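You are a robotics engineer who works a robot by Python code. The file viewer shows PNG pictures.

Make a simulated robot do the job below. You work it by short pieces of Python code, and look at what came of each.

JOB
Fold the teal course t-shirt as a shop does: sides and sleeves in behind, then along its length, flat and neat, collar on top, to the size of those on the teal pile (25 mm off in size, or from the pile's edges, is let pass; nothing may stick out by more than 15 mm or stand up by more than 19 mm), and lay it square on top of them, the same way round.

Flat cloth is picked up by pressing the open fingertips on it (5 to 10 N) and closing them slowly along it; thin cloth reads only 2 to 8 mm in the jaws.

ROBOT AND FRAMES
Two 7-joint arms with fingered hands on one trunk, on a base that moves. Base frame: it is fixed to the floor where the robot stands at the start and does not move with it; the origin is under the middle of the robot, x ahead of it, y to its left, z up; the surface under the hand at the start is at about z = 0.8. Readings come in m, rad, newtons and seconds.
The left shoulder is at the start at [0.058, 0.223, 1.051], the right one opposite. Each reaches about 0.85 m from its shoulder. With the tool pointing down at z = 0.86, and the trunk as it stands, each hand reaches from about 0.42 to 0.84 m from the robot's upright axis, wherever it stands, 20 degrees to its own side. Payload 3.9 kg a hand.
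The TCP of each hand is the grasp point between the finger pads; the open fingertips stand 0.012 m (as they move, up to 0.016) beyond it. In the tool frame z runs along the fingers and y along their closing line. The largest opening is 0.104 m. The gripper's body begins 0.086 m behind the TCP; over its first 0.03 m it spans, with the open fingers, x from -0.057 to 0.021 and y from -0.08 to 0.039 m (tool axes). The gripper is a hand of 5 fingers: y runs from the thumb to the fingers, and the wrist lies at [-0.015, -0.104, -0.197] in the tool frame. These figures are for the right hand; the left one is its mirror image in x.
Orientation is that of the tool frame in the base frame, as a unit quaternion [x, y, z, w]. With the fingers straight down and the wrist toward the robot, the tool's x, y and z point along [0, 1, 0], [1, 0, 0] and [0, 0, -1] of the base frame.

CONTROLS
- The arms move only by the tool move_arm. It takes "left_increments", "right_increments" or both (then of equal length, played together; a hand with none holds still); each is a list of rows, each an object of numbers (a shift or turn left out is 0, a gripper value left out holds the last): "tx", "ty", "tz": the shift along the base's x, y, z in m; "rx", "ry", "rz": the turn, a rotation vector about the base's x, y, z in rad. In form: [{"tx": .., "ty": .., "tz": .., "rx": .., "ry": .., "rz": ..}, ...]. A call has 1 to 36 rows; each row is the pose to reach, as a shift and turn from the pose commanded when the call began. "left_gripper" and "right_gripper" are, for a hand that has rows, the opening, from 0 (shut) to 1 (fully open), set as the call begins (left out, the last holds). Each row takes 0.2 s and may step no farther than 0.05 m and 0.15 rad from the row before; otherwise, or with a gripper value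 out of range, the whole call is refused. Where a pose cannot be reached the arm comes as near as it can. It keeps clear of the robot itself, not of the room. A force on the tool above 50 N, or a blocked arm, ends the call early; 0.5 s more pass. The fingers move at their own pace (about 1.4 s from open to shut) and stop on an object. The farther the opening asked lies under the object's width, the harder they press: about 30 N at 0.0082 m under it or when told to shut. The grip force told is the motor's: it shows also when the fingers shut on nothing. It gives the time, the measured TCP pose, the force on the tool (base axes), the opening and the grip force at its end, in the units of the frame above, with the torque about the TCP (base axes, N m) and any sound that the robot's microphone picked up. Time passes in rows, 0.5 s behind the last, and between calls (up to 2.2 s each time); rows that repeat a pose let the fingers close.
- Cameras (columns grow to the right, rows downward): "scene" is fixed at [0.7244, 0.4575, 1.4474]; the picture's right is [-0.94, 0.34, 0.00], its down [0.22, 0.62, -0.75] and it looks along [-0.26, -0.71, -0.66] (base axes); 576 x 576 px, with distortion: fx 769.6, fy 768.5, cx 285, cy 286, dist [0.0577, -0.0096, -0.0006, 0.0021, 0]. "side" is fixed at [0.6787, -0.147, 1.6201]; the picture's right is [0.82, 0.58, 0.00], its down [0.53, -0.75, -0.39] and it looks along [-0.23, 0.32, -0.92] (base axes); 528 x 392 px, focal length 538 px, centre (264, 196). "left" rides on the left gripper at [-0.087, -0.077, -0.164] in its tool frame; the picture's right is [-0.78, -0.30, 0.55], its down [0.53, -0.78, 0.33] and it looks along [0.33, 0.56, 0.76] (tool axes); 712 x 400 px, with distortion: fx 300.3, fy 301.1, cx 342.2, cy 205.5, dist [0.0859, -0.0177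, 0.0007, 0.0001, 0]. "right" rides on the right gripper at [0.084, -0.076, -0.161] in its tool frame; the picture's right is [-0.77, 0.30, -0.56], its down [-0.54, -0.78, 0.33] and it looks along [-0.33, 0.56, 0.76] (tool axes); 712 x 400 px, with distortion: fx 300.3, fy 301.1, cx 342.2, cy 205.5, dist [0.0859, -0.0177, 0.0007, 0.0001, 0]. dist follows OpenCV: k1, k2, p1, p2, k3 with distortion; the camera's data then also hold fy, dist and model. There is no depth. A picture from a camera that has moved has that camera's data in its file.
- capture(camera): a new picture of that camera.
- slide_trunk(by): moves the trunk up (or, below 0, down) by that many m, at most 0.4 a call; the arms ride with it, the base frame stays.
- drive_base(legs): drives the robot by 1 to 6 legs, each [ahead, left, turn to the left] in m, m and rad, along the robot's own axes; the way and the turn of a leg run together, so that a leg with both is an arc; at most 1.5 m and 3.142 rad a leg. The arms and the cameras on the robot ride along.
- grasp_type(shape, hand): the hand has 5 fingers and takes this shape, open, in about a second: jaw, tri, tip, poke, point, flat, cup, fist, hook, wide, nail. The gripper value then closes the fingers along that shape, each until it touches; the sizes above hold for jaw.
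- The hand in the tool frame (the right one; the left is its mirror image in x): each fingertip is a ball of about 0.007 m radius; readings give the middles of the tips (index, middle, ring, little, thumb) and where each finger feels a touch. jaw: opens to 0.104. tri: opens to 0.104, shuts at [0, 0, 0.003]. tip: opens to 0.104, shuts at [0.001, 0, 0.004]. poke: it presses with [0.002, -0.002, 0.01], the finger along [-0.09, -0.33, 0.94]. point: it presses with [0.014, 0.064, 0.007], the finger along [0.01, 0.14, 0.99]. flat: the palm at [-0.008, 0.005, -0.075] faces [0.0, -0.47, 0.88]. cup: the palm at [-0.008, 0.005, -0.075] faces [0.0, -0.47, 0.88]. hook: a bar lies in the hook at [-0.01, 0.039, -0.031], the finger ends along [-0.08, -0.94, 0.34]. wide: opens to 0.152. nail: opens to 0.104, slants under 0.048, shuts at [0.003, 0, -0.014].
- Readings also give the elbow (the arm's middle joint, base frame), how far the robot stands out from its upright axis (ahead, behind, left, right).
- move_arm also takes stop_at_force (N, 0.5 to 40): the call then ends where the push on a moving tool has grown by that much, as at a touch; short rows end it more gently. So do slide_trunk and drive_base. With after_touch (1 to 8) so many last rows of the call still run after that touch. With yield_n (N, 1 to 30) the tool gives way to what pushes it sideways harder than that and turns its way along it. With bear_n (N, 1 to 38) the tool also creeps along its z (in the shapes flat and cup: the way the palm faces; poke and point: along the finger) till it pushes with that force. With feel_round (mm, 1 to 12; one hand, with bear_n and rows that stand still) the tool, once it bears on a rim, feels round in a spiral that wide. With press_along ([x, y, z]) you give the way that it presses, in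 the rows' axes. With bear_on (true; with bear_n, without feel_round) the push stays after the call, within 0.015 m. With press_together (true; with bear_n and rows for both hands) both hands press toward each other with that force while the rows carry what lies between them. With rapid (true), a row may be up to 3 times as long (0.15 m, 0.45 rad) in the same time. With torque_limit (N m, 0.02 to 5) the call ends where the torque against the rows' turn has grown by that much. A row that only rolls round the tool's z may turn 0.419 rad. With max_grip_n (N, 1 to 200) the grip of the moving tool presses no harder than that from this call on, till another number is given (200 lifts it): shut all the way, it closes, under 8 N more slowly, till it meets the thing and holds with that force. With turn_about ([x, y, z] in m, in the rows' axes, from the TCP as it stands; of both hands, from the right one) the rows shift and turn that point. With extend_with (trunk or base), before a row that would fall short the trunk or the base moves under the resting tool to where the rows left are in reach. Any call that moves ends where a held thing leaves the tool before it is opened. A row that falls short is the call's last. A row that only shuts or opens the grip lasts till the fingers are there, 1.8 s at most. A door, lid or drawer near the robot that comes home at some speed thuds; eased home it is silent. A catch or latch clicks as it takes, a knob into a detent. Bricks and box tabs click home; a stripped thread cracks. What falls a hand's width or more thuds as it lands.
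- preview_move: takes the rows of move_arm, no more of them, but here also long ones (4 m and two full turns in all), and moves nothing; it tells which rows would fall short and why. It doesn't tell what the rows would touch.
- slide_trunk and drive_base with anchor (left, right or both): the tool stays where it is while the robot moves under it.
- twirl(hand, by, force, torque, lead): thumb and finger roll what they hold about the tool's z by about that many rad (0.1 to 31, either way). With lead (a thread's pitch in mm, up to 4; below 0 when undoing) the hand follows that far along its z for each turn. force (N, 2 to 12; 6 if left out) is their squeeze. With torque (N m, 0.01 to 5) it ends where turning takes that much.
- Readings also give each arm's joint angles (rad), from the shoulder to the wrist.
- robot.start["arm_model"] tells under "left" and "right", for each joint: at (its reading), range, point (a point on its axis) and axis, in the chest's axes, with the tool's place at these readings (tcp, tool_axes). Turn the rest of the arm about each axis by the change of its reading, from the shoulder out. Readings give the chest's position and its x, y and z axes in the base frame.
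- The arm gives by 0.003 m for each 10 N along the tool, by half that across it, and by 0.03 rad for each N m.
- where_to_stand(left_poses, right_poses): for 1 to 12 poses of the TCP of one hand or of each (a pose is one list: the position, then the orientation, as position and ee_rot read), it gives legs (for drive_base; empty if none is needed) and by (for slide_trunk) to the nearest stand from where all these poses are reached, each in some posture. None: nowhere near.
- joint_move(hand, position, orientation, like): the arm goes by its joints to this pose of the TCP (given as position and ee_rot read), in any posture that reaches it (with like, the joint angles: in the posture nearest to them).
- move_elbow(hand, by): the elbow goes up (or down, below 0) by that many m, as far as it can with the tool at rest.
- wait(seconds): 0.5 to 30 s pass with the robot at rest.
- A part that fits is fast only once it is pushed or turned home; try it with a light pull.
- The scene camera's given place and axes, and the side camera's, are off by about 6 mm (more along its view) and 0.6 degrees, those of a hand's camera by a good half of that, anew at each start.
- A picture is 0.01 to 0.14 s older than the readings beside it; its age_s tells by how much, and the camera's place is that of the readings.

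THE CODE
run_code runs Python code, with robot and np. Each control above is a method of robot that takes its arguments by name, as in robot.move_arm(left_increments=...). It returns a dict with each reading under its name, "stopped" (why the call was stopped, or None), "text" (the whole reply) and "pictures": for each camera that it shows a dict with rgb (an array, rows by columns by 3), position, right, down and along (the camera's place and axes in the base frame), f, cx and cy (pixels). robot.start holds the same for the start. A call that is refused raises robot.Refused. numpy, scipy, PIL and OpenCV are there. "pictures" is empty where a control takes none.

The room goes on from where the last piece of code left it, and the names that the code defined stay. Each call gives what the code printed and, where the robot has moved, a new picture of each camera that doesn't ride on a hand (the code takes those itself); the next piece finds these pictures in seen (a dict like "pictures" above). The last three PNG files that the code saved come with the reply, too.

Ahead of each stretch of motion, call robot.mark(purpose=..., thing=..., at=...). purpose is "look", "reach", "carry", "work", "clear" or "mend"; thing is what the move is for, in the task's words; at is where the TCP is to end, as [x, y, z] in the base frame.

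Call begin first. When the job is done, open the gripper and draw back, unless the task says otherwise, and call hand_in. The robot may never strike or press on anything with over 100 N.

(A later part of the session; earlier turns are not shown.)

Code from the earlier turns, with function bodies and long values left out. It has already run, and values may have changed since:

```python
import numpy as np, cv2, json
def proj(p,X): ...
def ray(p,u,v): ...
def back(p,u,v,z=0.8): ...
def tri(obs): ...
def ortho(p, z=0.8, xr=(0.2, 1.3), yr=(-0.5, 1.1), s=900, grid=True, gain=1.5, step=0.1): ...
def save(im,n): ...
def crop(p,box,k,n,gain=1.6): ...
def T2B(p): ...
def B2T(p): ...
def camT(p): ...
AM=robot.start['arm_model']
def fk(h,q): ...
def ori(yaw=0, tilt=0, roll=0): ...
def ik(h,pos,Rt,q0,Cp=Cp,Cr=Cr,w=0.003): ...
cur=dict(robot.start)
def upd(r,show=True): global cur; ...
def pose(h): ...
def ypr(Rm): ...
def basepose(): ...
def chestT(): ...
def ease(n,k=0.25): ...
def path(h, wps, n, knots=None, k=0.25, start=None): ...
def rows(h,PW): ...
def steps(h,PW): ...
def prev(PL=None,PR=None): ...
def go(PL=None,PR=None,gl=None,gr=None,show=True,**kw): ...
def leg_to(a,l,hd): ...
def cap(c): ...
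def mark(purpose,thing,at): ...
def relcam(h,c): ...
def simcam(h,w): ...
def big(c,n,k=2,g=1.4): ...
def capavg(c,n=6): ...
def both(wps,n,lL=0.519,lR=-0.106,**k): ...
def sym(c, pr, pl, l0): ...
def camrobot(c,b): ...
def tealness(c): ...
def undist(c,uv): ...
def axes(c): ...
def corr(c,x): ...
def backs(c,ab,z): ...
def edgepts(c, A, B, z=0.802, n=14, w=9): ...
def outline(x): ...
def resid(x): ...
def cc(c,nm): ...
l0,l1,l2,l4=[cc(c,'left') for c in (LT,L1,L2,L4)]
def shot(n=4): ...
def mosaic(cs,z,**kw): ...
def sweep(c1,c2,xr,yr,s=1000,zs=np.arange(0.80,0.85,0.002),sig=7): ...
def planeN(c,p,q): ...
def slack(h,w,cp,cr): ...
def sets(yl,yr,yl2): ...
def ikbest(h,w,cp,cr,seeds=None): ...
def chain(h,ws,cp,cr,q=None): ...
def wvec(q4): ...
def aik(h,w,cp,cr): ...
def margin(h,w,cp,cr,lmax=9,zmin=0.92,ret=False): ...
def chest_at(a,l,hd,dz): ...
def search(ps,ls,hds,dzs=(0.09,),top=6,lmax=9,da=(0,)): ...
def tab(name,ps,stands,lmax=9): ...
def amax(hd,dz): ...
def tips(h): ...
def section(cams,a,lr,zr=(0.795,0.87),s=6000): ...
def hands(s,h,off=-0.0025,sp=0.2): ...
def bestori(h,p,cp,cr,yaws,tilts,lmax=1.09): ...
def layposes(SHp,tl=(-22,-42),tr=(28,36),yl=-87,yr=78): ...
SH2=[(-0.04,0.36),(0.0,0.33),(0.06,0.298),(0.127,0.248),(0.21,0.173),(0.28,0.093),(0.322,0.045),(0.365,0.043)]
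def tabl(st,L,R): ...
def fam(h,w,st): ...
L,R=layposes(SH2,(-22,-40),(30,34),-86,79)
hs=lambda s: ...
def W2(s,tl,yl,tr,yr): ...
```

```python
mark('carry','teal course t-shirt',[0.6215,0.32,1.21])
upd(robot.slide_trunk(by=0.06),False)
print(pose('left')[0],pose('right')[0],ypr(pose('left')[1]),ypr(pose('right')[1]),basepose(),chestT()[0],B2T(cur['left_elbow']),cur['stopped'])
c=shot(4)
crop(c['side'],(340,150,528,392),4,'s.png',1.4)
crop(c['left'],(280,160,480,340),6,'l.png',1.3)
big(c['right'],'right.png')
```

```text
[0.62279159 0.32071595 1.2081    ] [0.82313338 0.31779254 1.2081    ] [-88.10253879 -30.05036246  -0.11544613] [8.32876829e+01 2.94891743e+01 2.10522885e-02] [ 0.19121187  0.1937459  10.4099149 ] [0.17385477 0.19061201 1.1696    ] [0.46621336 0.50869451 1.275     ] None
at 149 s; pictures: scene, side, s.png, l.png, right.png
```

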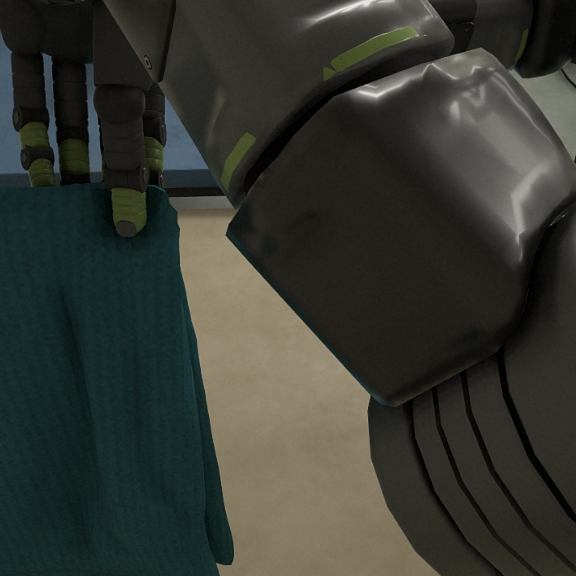

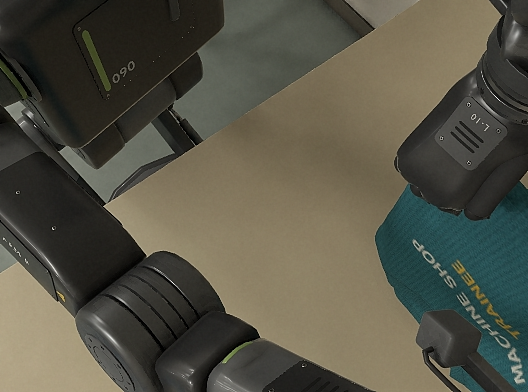

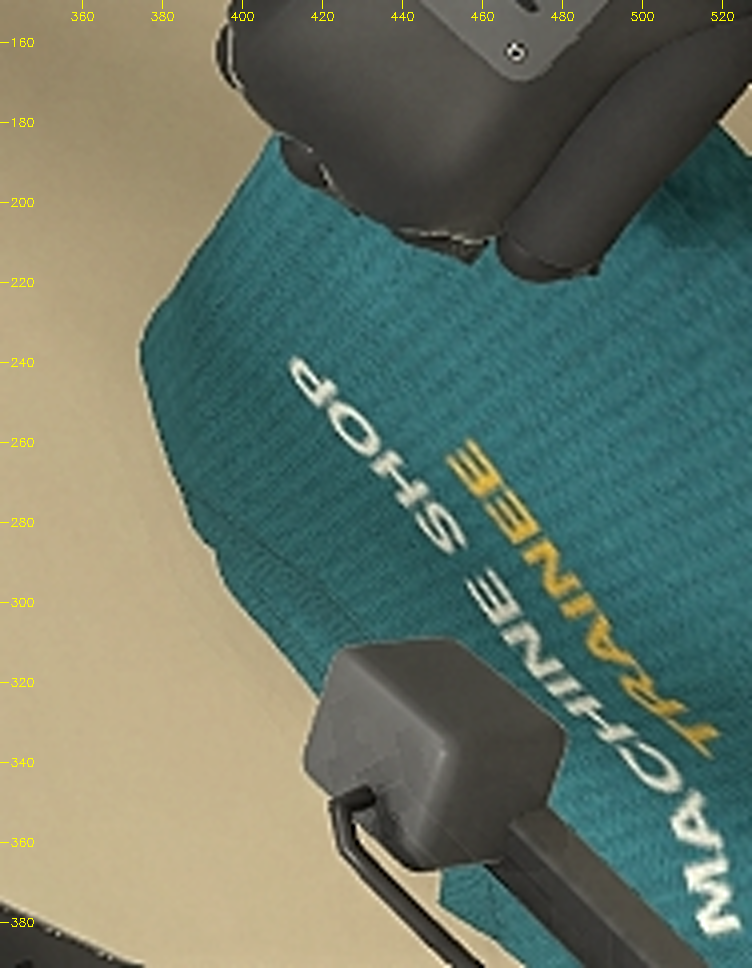

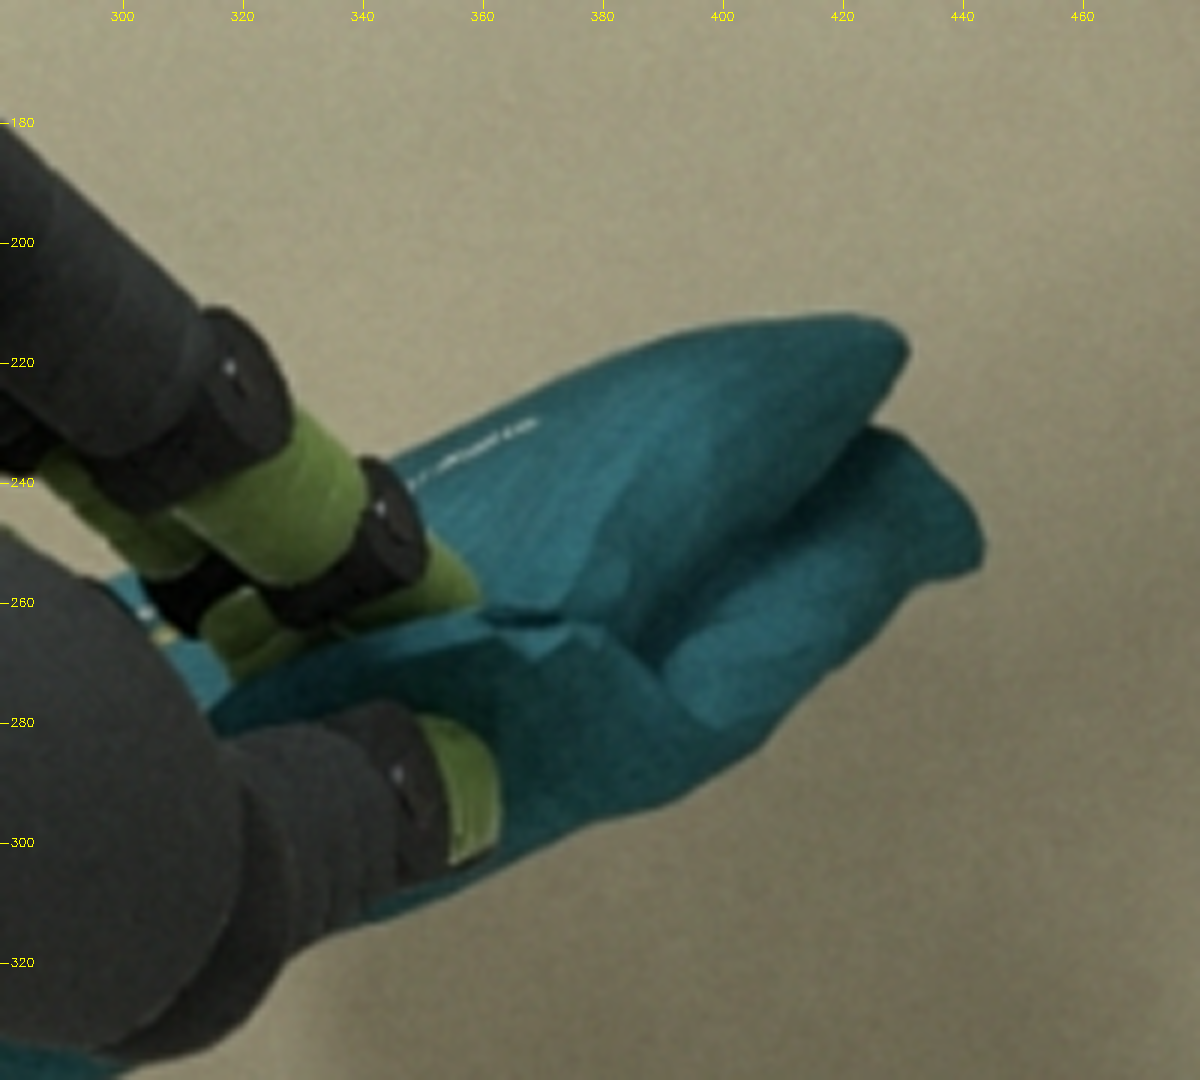

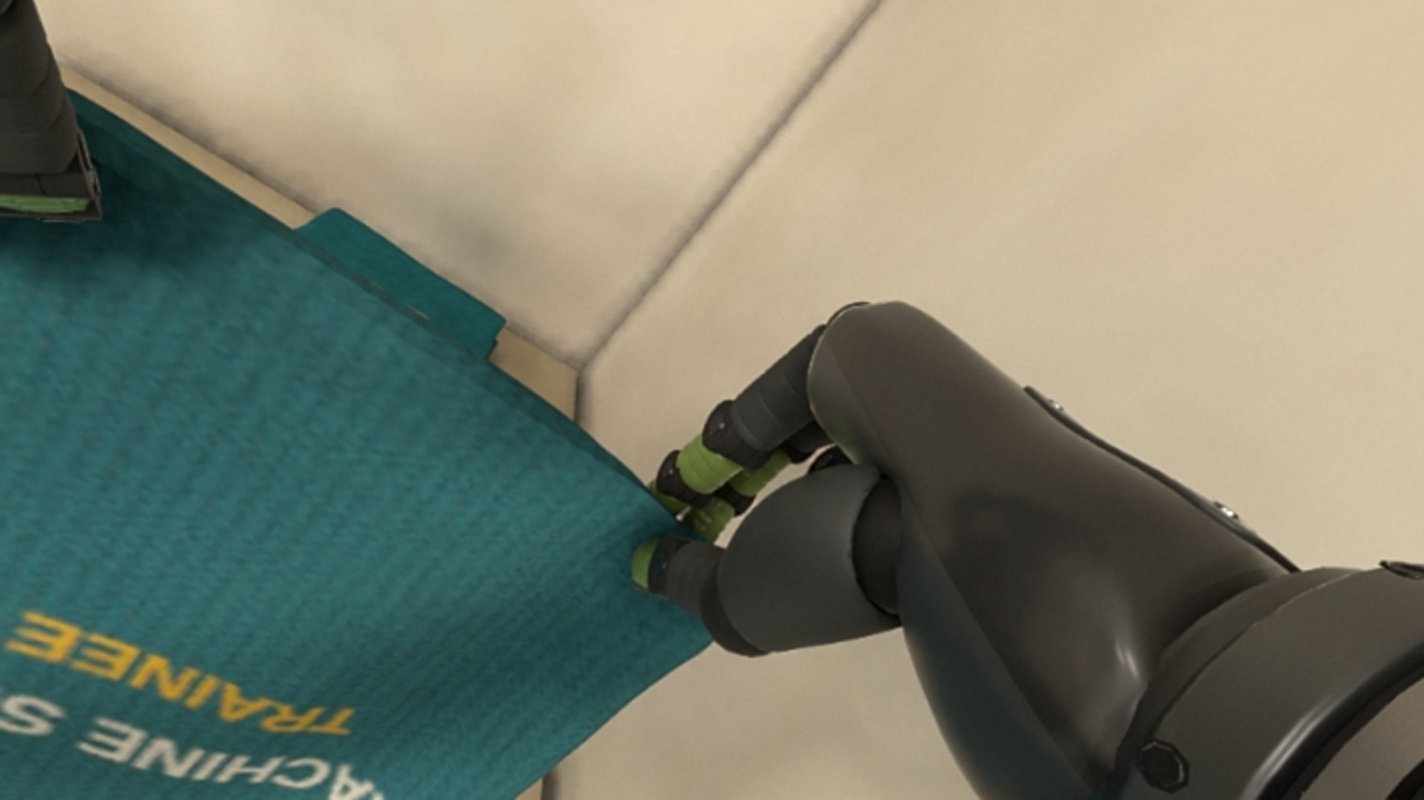

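```python
print(tri([(c['left'],431,218),(c['side'],374.5,236)]))
print(tri([(c['left'],431,218),(c['side'],374.5,236),(c['scene'],231,561)]))
print(tri([(c['left'],369,230),(c['side'],412.5,240.5)]))
def onl(p,u,v,l):
    d=ray(p,u,v);return p['position']+d*(l-p['position'][1])/d[1]
for nm,(u,v) in dict(sh=(374.5,236),neck1=(387,277),col=(393,289),col2=(398,299),tip2=(450,375),P=(412.5,240.5),M=(517,383)).items():
    print(nm,[np.round(onl(c['side'],u,v,l),3) for l in (0.32,0.335,0.35)])
# text letters seen by right cam and side cam
crop(c['right'],(0,270,220,400),6,'r.png',1.2)
crop(c['scene'],(0,150,300,576),2.5,'sc.png',2.2)
```

```text
(array([0.58928825, 0.3463175 , 0.88558459]), [array([ 1., -3.]), array([3.6, 0.5])])
(array([0.58874889, 0.34404613, 0.8937277 ]), [array([ 0.3, -3.8]), array([ 3.2, -0.8]), array([-1.7,  1.3])])
(array([0.64088909, 0.31092274, 1.05210045]), [array([ 0.4, -1.5]), array([1.7, 0.1])])
sh [array([0.594, 0.32 , 0.945]), array([0.589, 0.335, 0.906]), array([0.583, 0.35 , 0.866])]
neck1 [array([0.641, 0.32 , 0.874]), array([0.638, 0.335, 0.83 ]), array([0.635, 0.35 , 0.787])]
col [array([0.658, 0.32 , 0.859]), array([0.656, 0.335, 0.815]), array([0.654, 0.35 , 0.77 ])]
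col2 [array([0.673, 0.32 , 0.846]), array([0.671, 0.335, 0.801]), array([0.67 , 0.35 , 0.756])]
tip2 [array([0.8  , 0.32 , 0.798]), array([0.806, 0.335, 0.75 ]), array([0.812, 0.35 , 0.702])]
P [array([0.637, 0.32 , 1.028]), array([0.634, 0.335, 0.993]), array([0.631, 0.35 , 0.959])]
M [array([0.83 , 0.32 , 0.973]), array([0.838, 0.335, 0.935]), array([0.846, 0.35 , 0.898])]
at 149 s; pictures: r.png, sc.png
```

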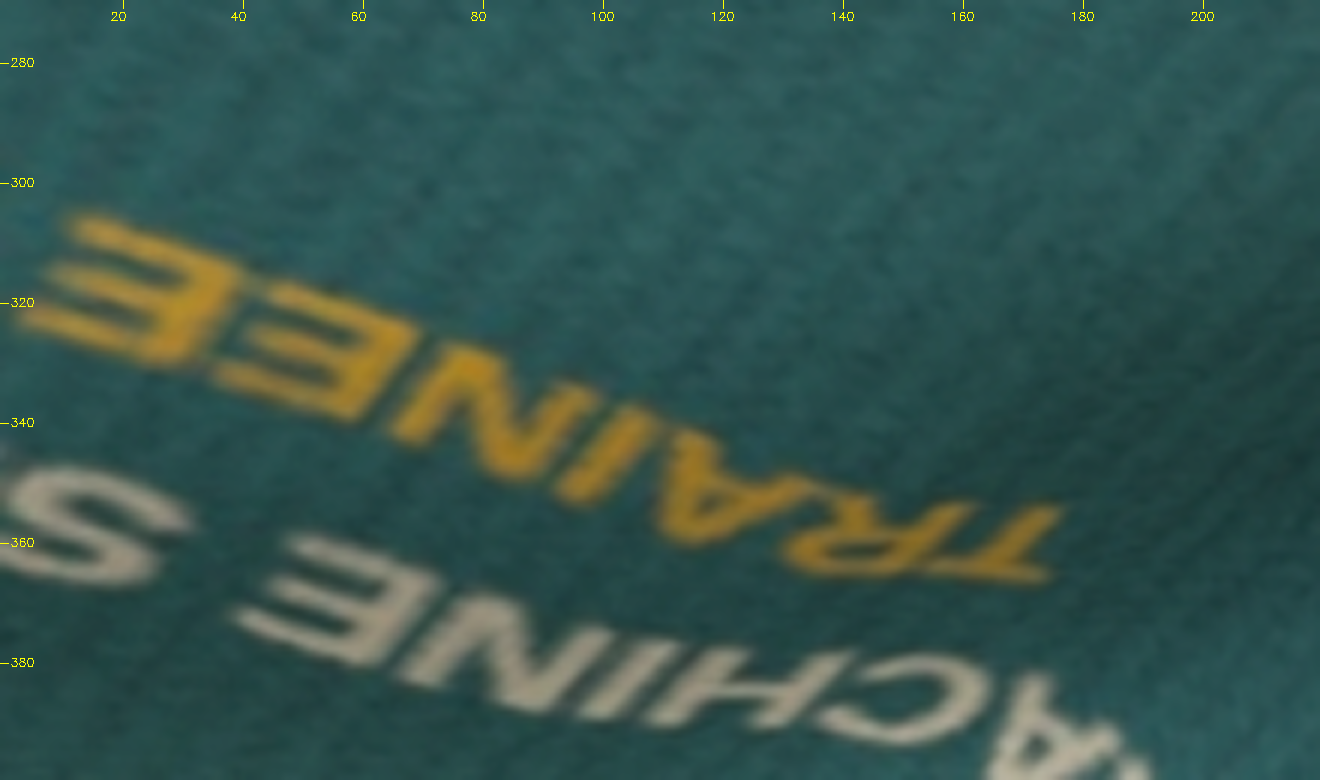

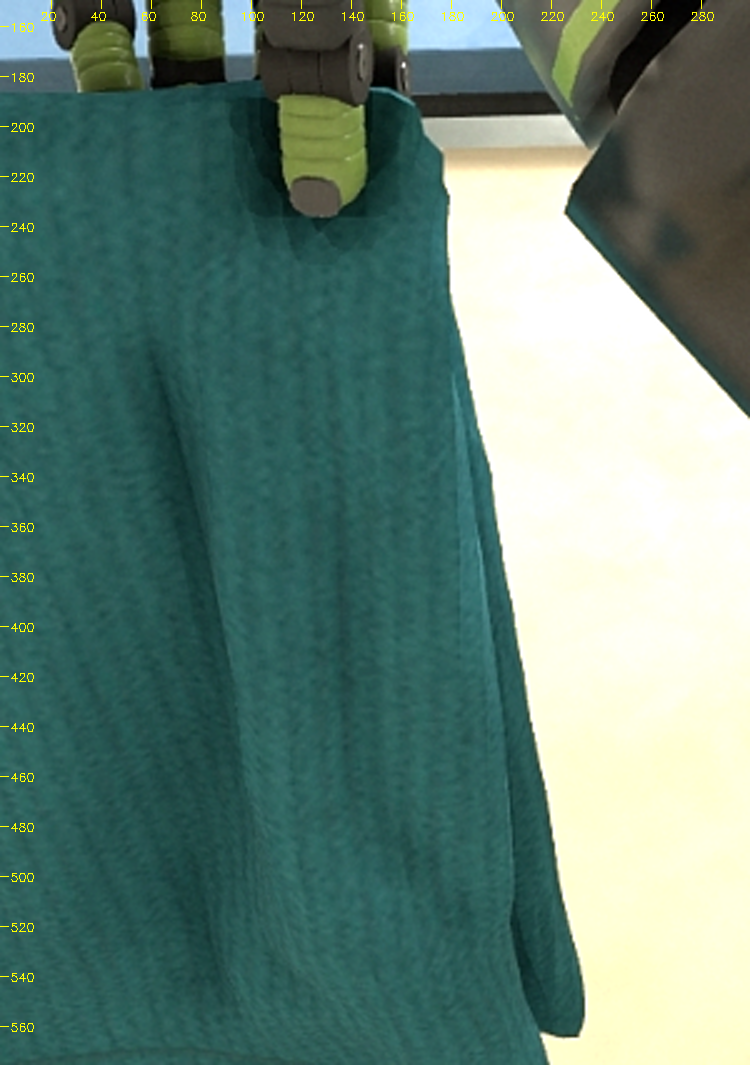

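```python
ims=[mosaic([x],0.855,xr=(0.52,0.92),yr=(0.70,1.15),s=1500,step=0.05,gain=1.5) for x in (l0,l2,l4)]
for x in (l0,l2,l4): print(np.round(x['position'],3))
save(np.hstack(ims[1:]),'pile.png')
# yellow print ends in right and side cams
print(tri([(c['right'],10,307),(c['side'],457,259.5)]))
print(tri([(c['right'],3,323),(c['side'],451.5,264.5)]))
print(tri([(c['right'],174,366),(c['side'],517,338)]))
print(tri([(c['right'],39,372),(c['side'],456.5,296)]))
```

```text
[0.296 0.227 1.182]
[0.459 0.392 1.146]
[0.43  0.433 0.975]
(array([0.68550967, 0.31970346, 1.0796499 ]), [array([ 1.2, -0.5]), array([-0.5,  0. ])])
(array([0.68588414, 0.3185839 , 1.06436948]), [array([ 0.2, -0.1]), array([-0.1,  0. ])])
(array([0.78025376, 0.30925095, 1.07680142]), [array([-0.7, -2.6]), array([-0.2,  1.8])])
(array([0.71464127, 0.31428331, 1.02673818]), [array([ 0.2, -0.1]), array([-0.1,  0. ])])
at 149 s; pictures: pile.png
```

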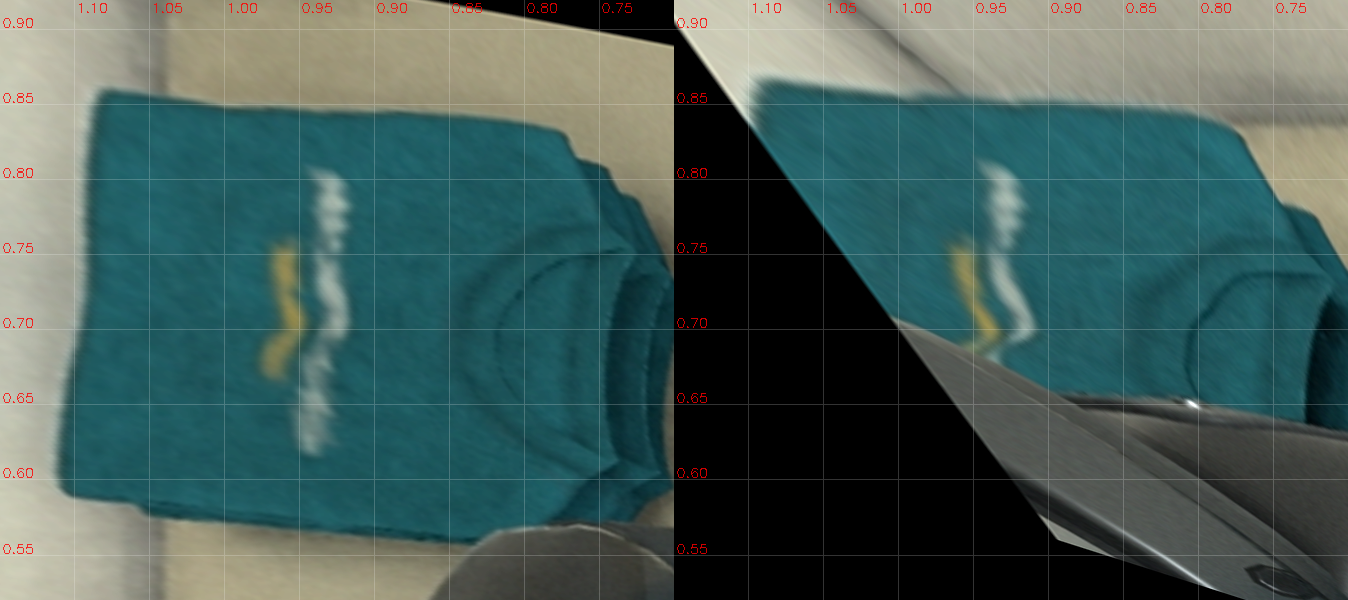

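```python
for nm,(u,v) in dict(st=(70,568.5),st2=(0,574),st3=(120,574),edge=(219,576),crest=(60,187),crestR=(0,187)).items():
    print(nm,[np.round(onl(c['scene'],u,v,l),3) for l in (0.31,0.33,0.35,0.37,0.39)])
for z in (0.87,0.89,0.91,0.93):
    X=back(c['left'],443,251,z); print(z,np.round(X,3),proj(c['scene'],X).round(0))
crop(c['scene'],(0,480,260,576),5,'sc.png',2.5)
big(c['left'],'left.png')
```

```text
st [array([0.724, 0.31 , 0.832]), array([0.714, 0.33 , 0.868]), array([0.703, 0.35 , 0.905]), array([0.693, 0.37 , 0.942]), array([0.683, 0.39 , 0.979])]
st2 [array([0.782, 0.31 , 0.828]), array([0.768, 0.33 , 0.865]), array([0.754, 0.35 , 0.902]), array([0.74 , 0.37 , 0.939]), array([0.727, 0.39 , 0.976])]
st3 [array([0.685, 0.31 , 0.819]), array([0.677, 0.33 , 0.857]), array([0.669, 0.35 , 0.894]), array([0.661, 0.37 , 0.932]), array([0.653, 0.39 , 0.969])]
edge [array([0.602, 0.31 , 0.809]), array([0.6  , 0.33 , 0.847]), array([0.597, 0.35 , 0.885]), array([0.594, 0.37 , 0.924]), array([0.591, 0.39 , 0.962])]
crest [array([0.658, 0.31 , 1.211]), array([0.652, 0.33 , 1.225]), array([0.646, 0.35 , 1.238]), array([0.64 , 0.37 , 1.252]), array([0.633, 0.39 , 1.266])]
crestR [array([0.688, 0.31 , 1.212]), array([0.68 , 0.33 , 1.226]), array([0.672, 0.35 , 1.239]), array([0.664, 0.37 , 1.253]), array([0.656, 0.39 , 1.266])]
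0.87 [0.607 0.408 0.87 ] [204. 666.]
0.89 [0.604 0.404 0.89 ] [206. 647.]
0.91 [0.601 0.399 0.91 ] [208. 628.]
0.93 [0.599 0.395 0.93 ] [210. 608.]
at 149 s; pictures: sc.png, left.png
```

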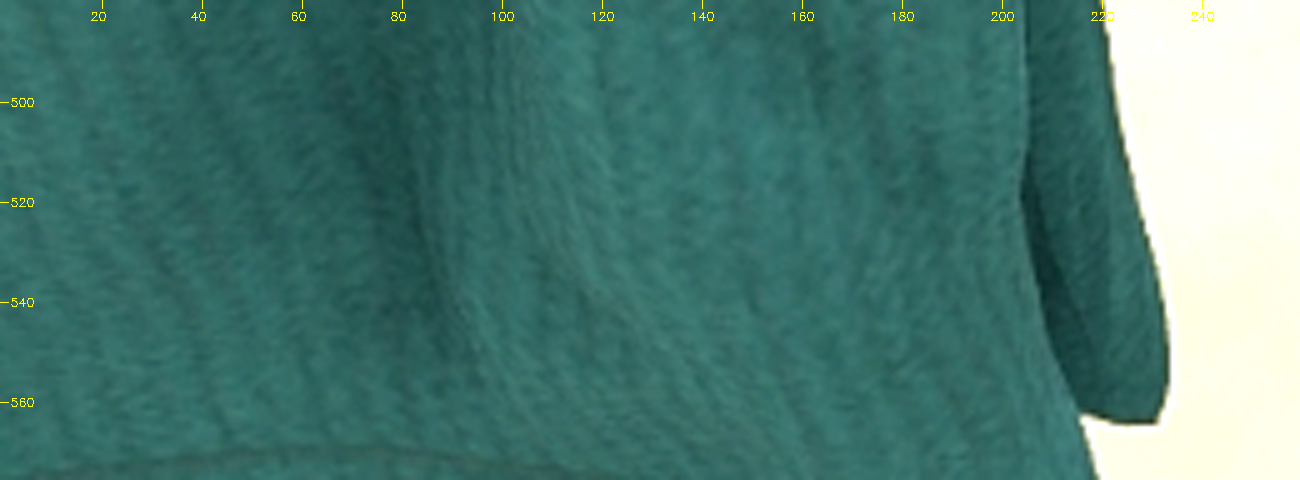

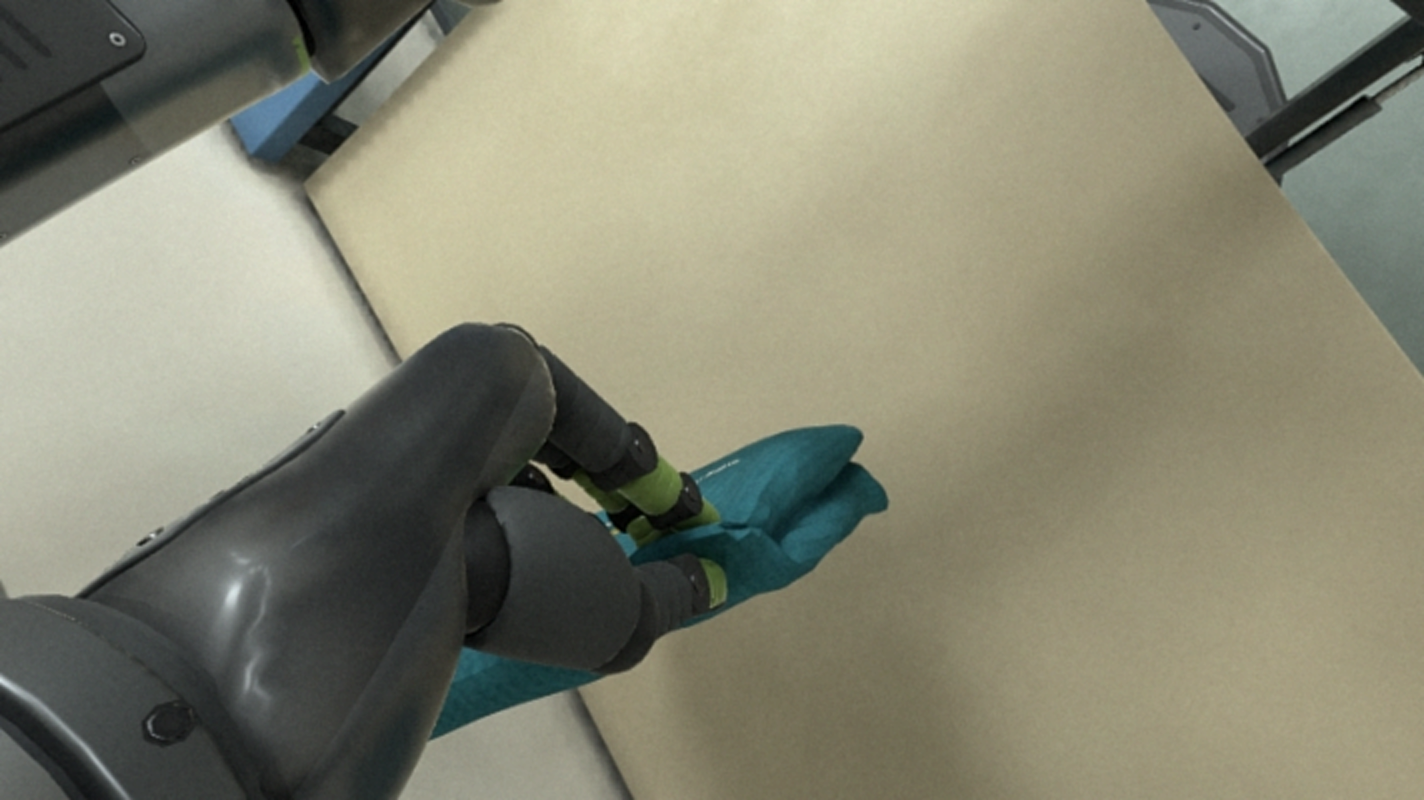

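```python
mark('carry','teal course t-shirt',[0.622,0.654,1.208])
lg=leg_to(0.189,0.527,10.41);print(lg)
upd(robot.drive_base(legs=[lg]),False)
print(pose('left')[0],pose('right')[0],ypr(pose('left')[1]),ypr(pose('right')[1]),basepose(),chestT()[0],B2T(cur['left_elbow']),cur['stopped'])
c=shot(4)
big(c['left'],'left.png');big(c['right'],'right.png')
```

```text
[0.058040251189564504, 0.32816843107138605, 1.4852855963744945e-06]
[0.62403894 0.64712534 1.2097    ] [0.82456587 0.64394557 1.2097    ] [-88.34611202 -29.82268769  -0.14827889] [83.07067401 29.66037748 -0.12855198] [0.19052655 0.51996881 9.60777399] [0.17523753 0.51926455 1.1697    ] [0.46958995 0.83566637 1.275     ] None
at 153 s; pictures: scene, side, left.png, right.png
```

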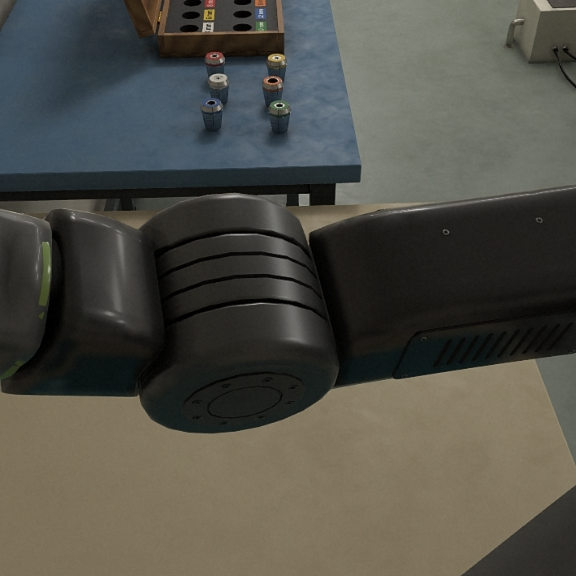

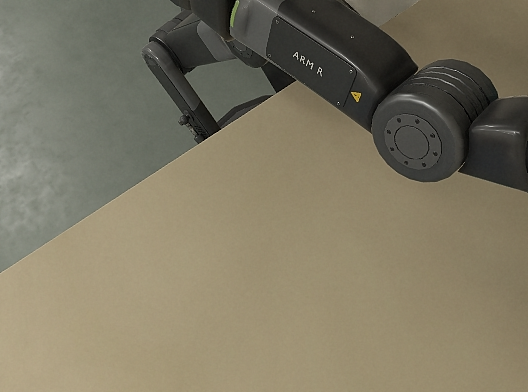

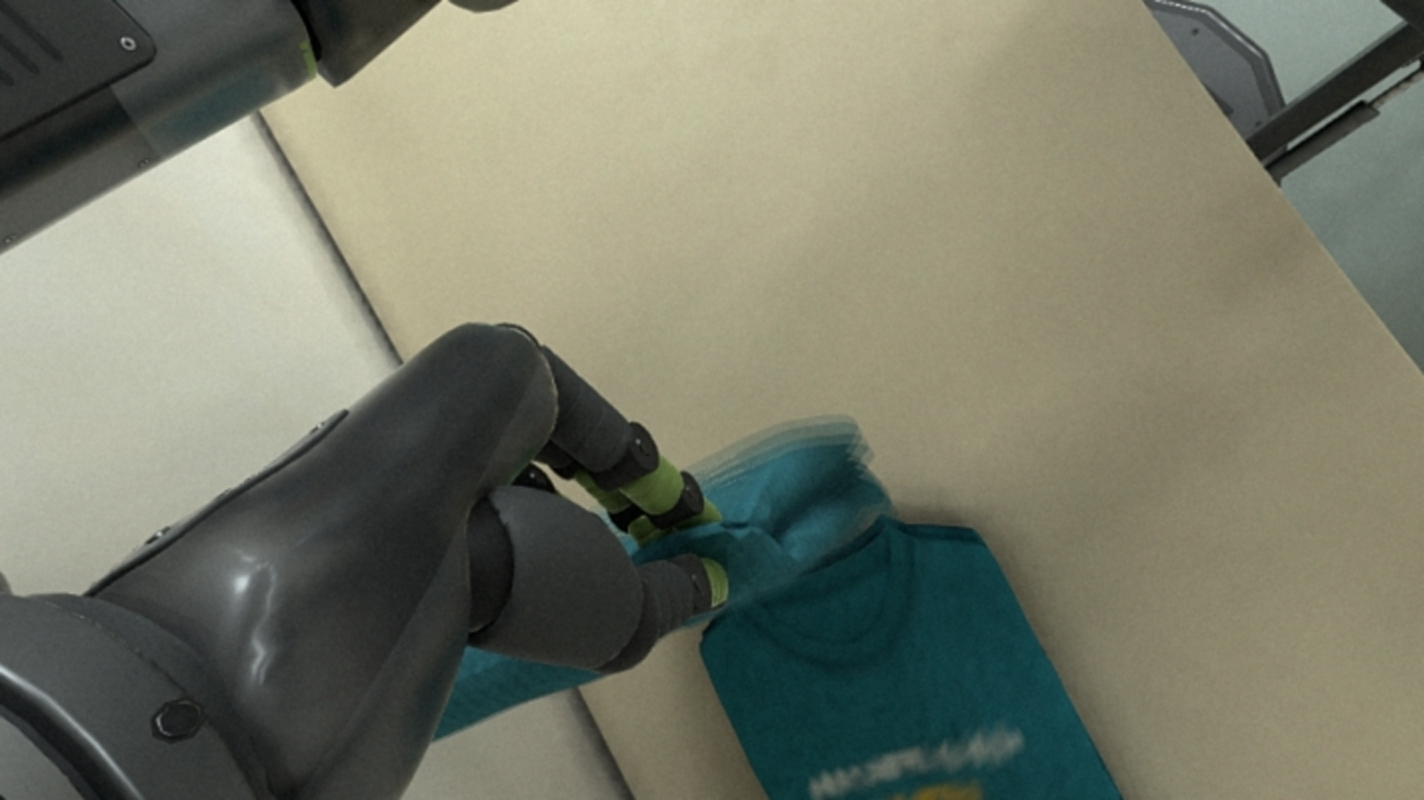

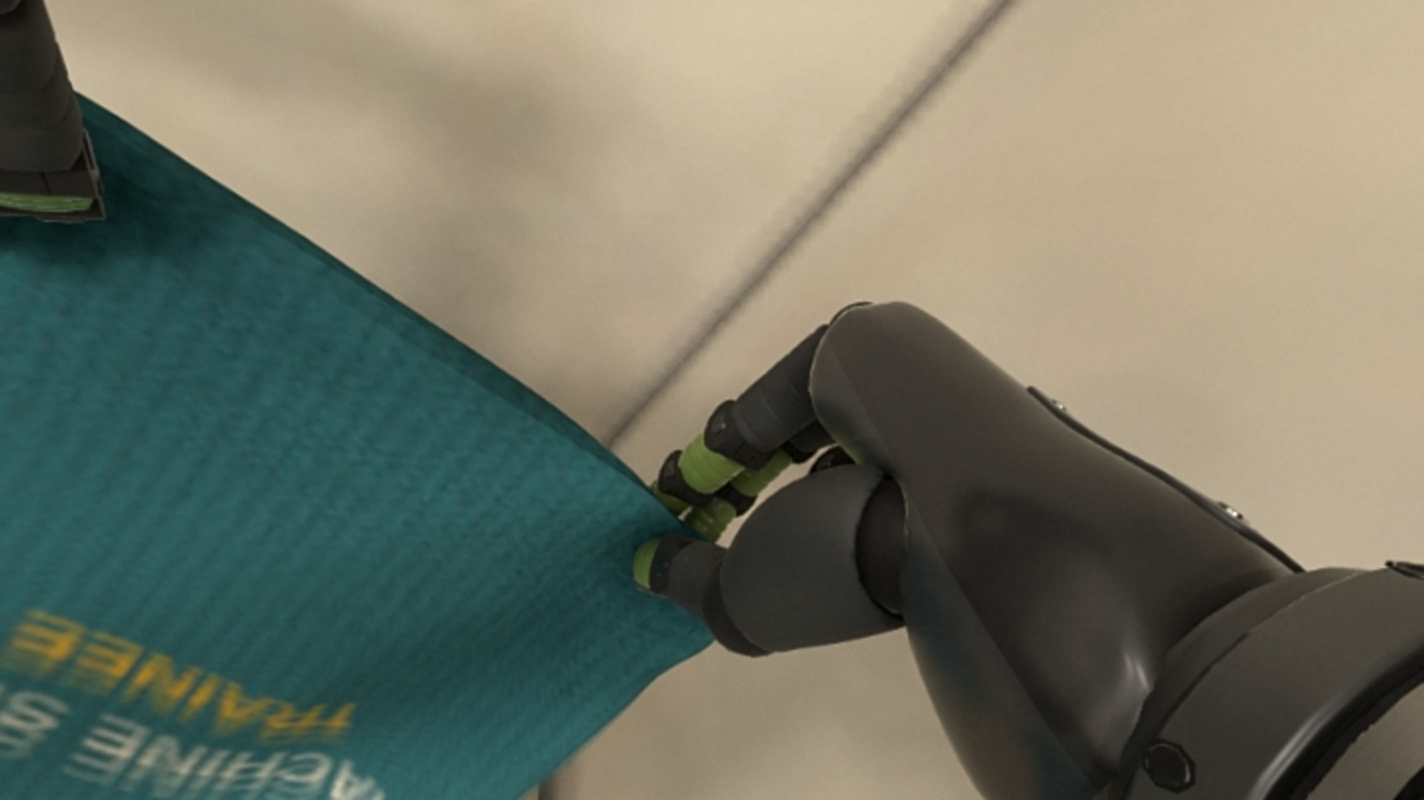

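```python
c=shot(3); P1=c['left']
im=mosaic([P1],0.853,xr=(0.50,0.92),yr=(0.62,1.15),s=2000,step=0.05,gain=1.6)
def dr(im,pts,xr,yr,s,col=(255,0,255)):
    q=np.array([[(yr[1]-p[1])*s,(xr[1]-p[0])*s] for p in pts]).round().astype(np.int32)
    cv2.polylines(im,[q],True,col,1); return im
PILE=[(0.590,1.105),(0.861,1.082),(0.835,0.778),(0.769,0.745),(0.623,0.758),(0.563,0.797)]
save(dr(im,PILE,(0.50,0.92),(0.62,1.15),2000),'pile.png')
def wp(s,h,tl,yl,tr,yr,off=-0.003):
    pl,pr=hands(s,h,off); return list(pl)+[yl,tl,0],list(pr)+[yr,tr,0]
WW=[wp(-0.092,0.318,-27,-89,31,81,0.008),wp(-0.06,0.298,-24,-88,33,79),wp(0.0,0.294,-20,-86,35,78),wp(0.06,0.288,-16,-83,37,77),wp(0.095,0.266,-15,-82,38,76)]
PL=path('left',[w[0] for w in WW],24,knots=[0,.22,.42,.62,.83,1]);PR=path('right',[w[1] for w in WW],24,knots=[0,.22,.42,.62,.83,1])
print(np.linalg.norm(PL[:,:3]-PR[:,:3],axis=1).round(4))
r=prev(PL,PR)
cp,cr=chestT()
print([round(float(margin('left',list(w),cp,cr,1.09)),2) for w in PL[::3]],[round(float(margin('right',list(w),cp,cr)),2) for w in list(PR[::3])+[PR[-1]]])
```

```text
[0.2005 0.2003 0.2002 0.2    0.1999 0.1999 0.2001 0.2002 0.2001 0.2    0.2    0.2    0.2    0.2    0.2    0.2    0.2    0.2    0.2    0.2    0.2    0.2    0.2    0.2   ]
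left steps (np.float64(0.017), 0.025)
right steps (np.float64(0.017), 0.014)
every row is in reach
left fingertips at the last pose, as now bent (base frame): [[0.823, 0.634, 1.117], [0.838, 0.631, 1.117], [0.856, 0.628, 1.12], [0.871, 0.624, 1.133], [0.831, 0.649, 1.121]]
right fingertips at the last pose, as now bent (base frame): [[1.011, 0.569, 1.12], [1.027, 0.56, 1.121], [1.039, 0.546, 1.121], [1.047, 0.532, 1.131], [1.01, 0.552, 1.11]]
[0.41, 0.46, 0.5, 0.54, 0.54, 0.52, 0.5, 0.46] [0.26, 0.35, 0.43, 0.46, 0.42, 0.35, 0.26, 0.21, 0.2]
at 153 s; pictures: scene, side, pile.png
```

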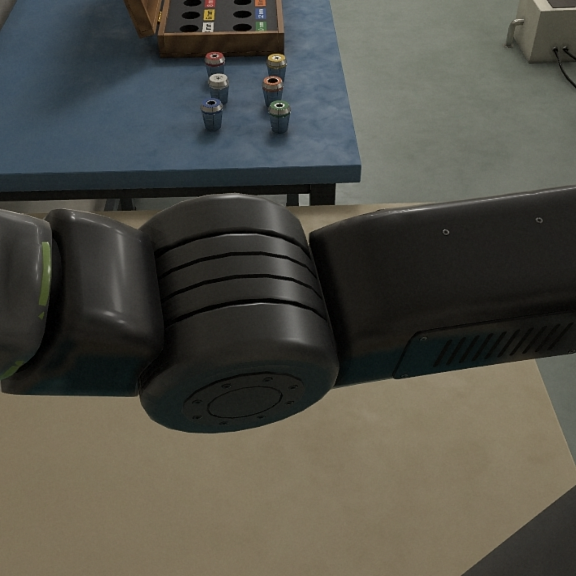

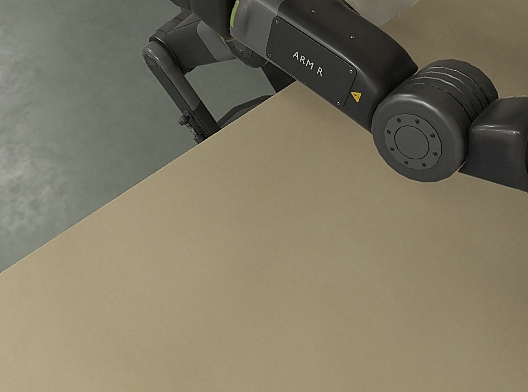

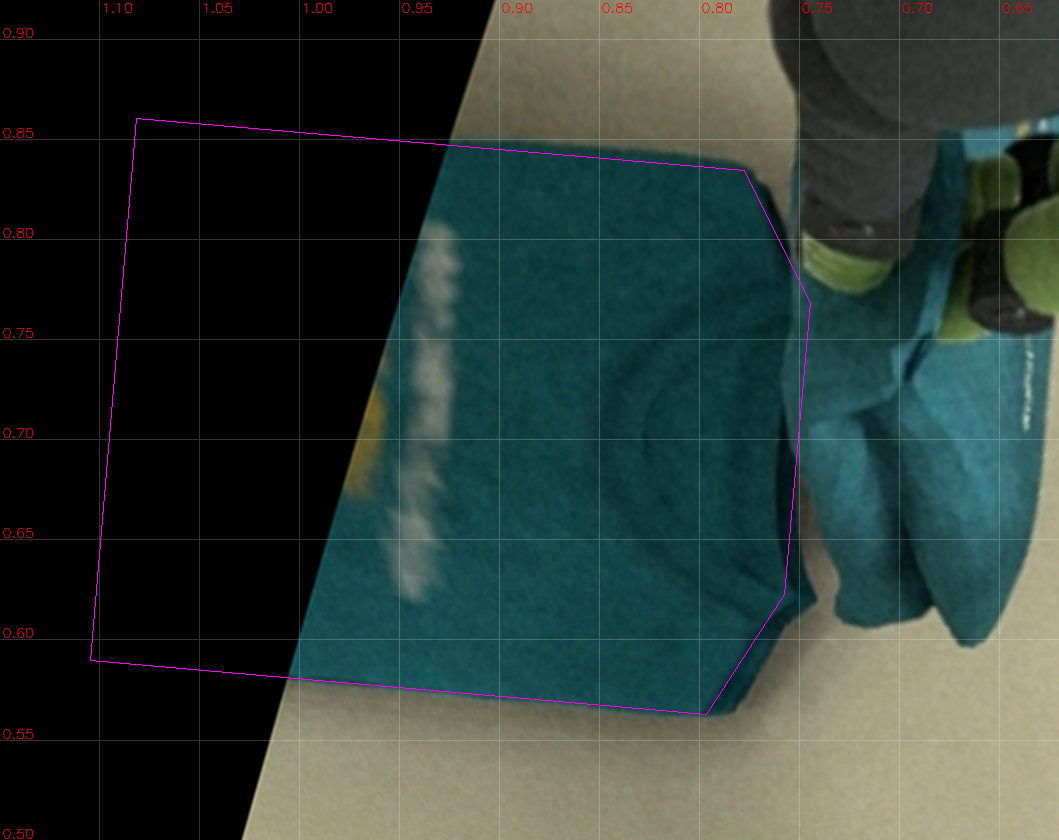

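```python
WW=[wp(-0.092,0.318,-27,-89,31,81,0.010),wp(-0.06,0.298,-24,-88,33,79,-0.001),wp(0.0,0.294,-20,-86,35,78,-0.001),wp(0.06,0.288,-17,-84,37,77,-0.001),wp(0.106,0.259,-16,-82,38,76,-0.001)]
kn=[0,.22,.41,.6,.8,1]
PL=path('left',[w[0] for w in WW],25,knots=kn);PR=path('right',[w[1] for w in WW],25,knots=kn)
r=prev(PL,PR)
assert 'every row is in reach' in r['text']
mark('carry','teal course t-shirt',PL[-1,:3])
go(PL,PR,show=False)
print(pose('left')[0],pose('right')[0],ypr(pose('left')[1]),ypr(pose('right')[1]),basepose(),chestT()[0],B2T(cur['left_elbow']),cur['stopped'])
print(cur['left_joint angles'],cur['right_joint angles'],cur['left_wrist_force'],cur['right_wrist_force'])
c=shot(3)
big(c['left'],'left.png');big(c['right'],'right.png')
im=mosaic([c['left']],0.858,xr=(0.50,0.92),yr=(0.62,1.15),s=2000,step=0.05,gain=1.6)
save(dr(im,PILE,(0.50,0.92),(0.62,1.15),2000),'pile.png')
```

```text
left steps (np.float64(0.017), 0.022)
right steps (np.float64(0.017), 0.014)
every row is in reach
left fingertips at the last pose, as now bent (base frame): [[0.829, 0.643, 1.109], [0.844, 0.641, 1.109], [0.862, 0.638, 1.113], [0.877, 0.633, 1.125], [0.837, 0.658, 1.114]]
right fingertips at the last pose, as now bent (base frame): [[1.017, 0.578, 1.113], [1.033, 0.569, 1.114], [1.045, 0.556, 1.114], [1.053, 0.542, 1.124], [1.016, 0.562, 1.103]]
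[0.60410727 0.86388375 1.1141    ] [0.80311817 0.84681507 1.1137    ] [-82.00644169 -16.01949013  -0.16557343] [ 7.58734374e+01  3.80839348e+01 -4.24826938e-02] [0.19052655 0.51996881 9.60777399] [0.17456251 0.52041535 1.1696    ] [0.35610241 1.01388415 1.207     ] None
[1.756, 0.852, -1.253, 1.463, 1.929, -1.78, -0.867] [1.531, -0.188, -1.012, 0.546, 1.85, -0.682, -0.836] [0.6, 0.0, -0.5] [-0.4, 0.5, -1.6]
at 160 s; pictures: scene, side, left.png, right.png, pile.png
```

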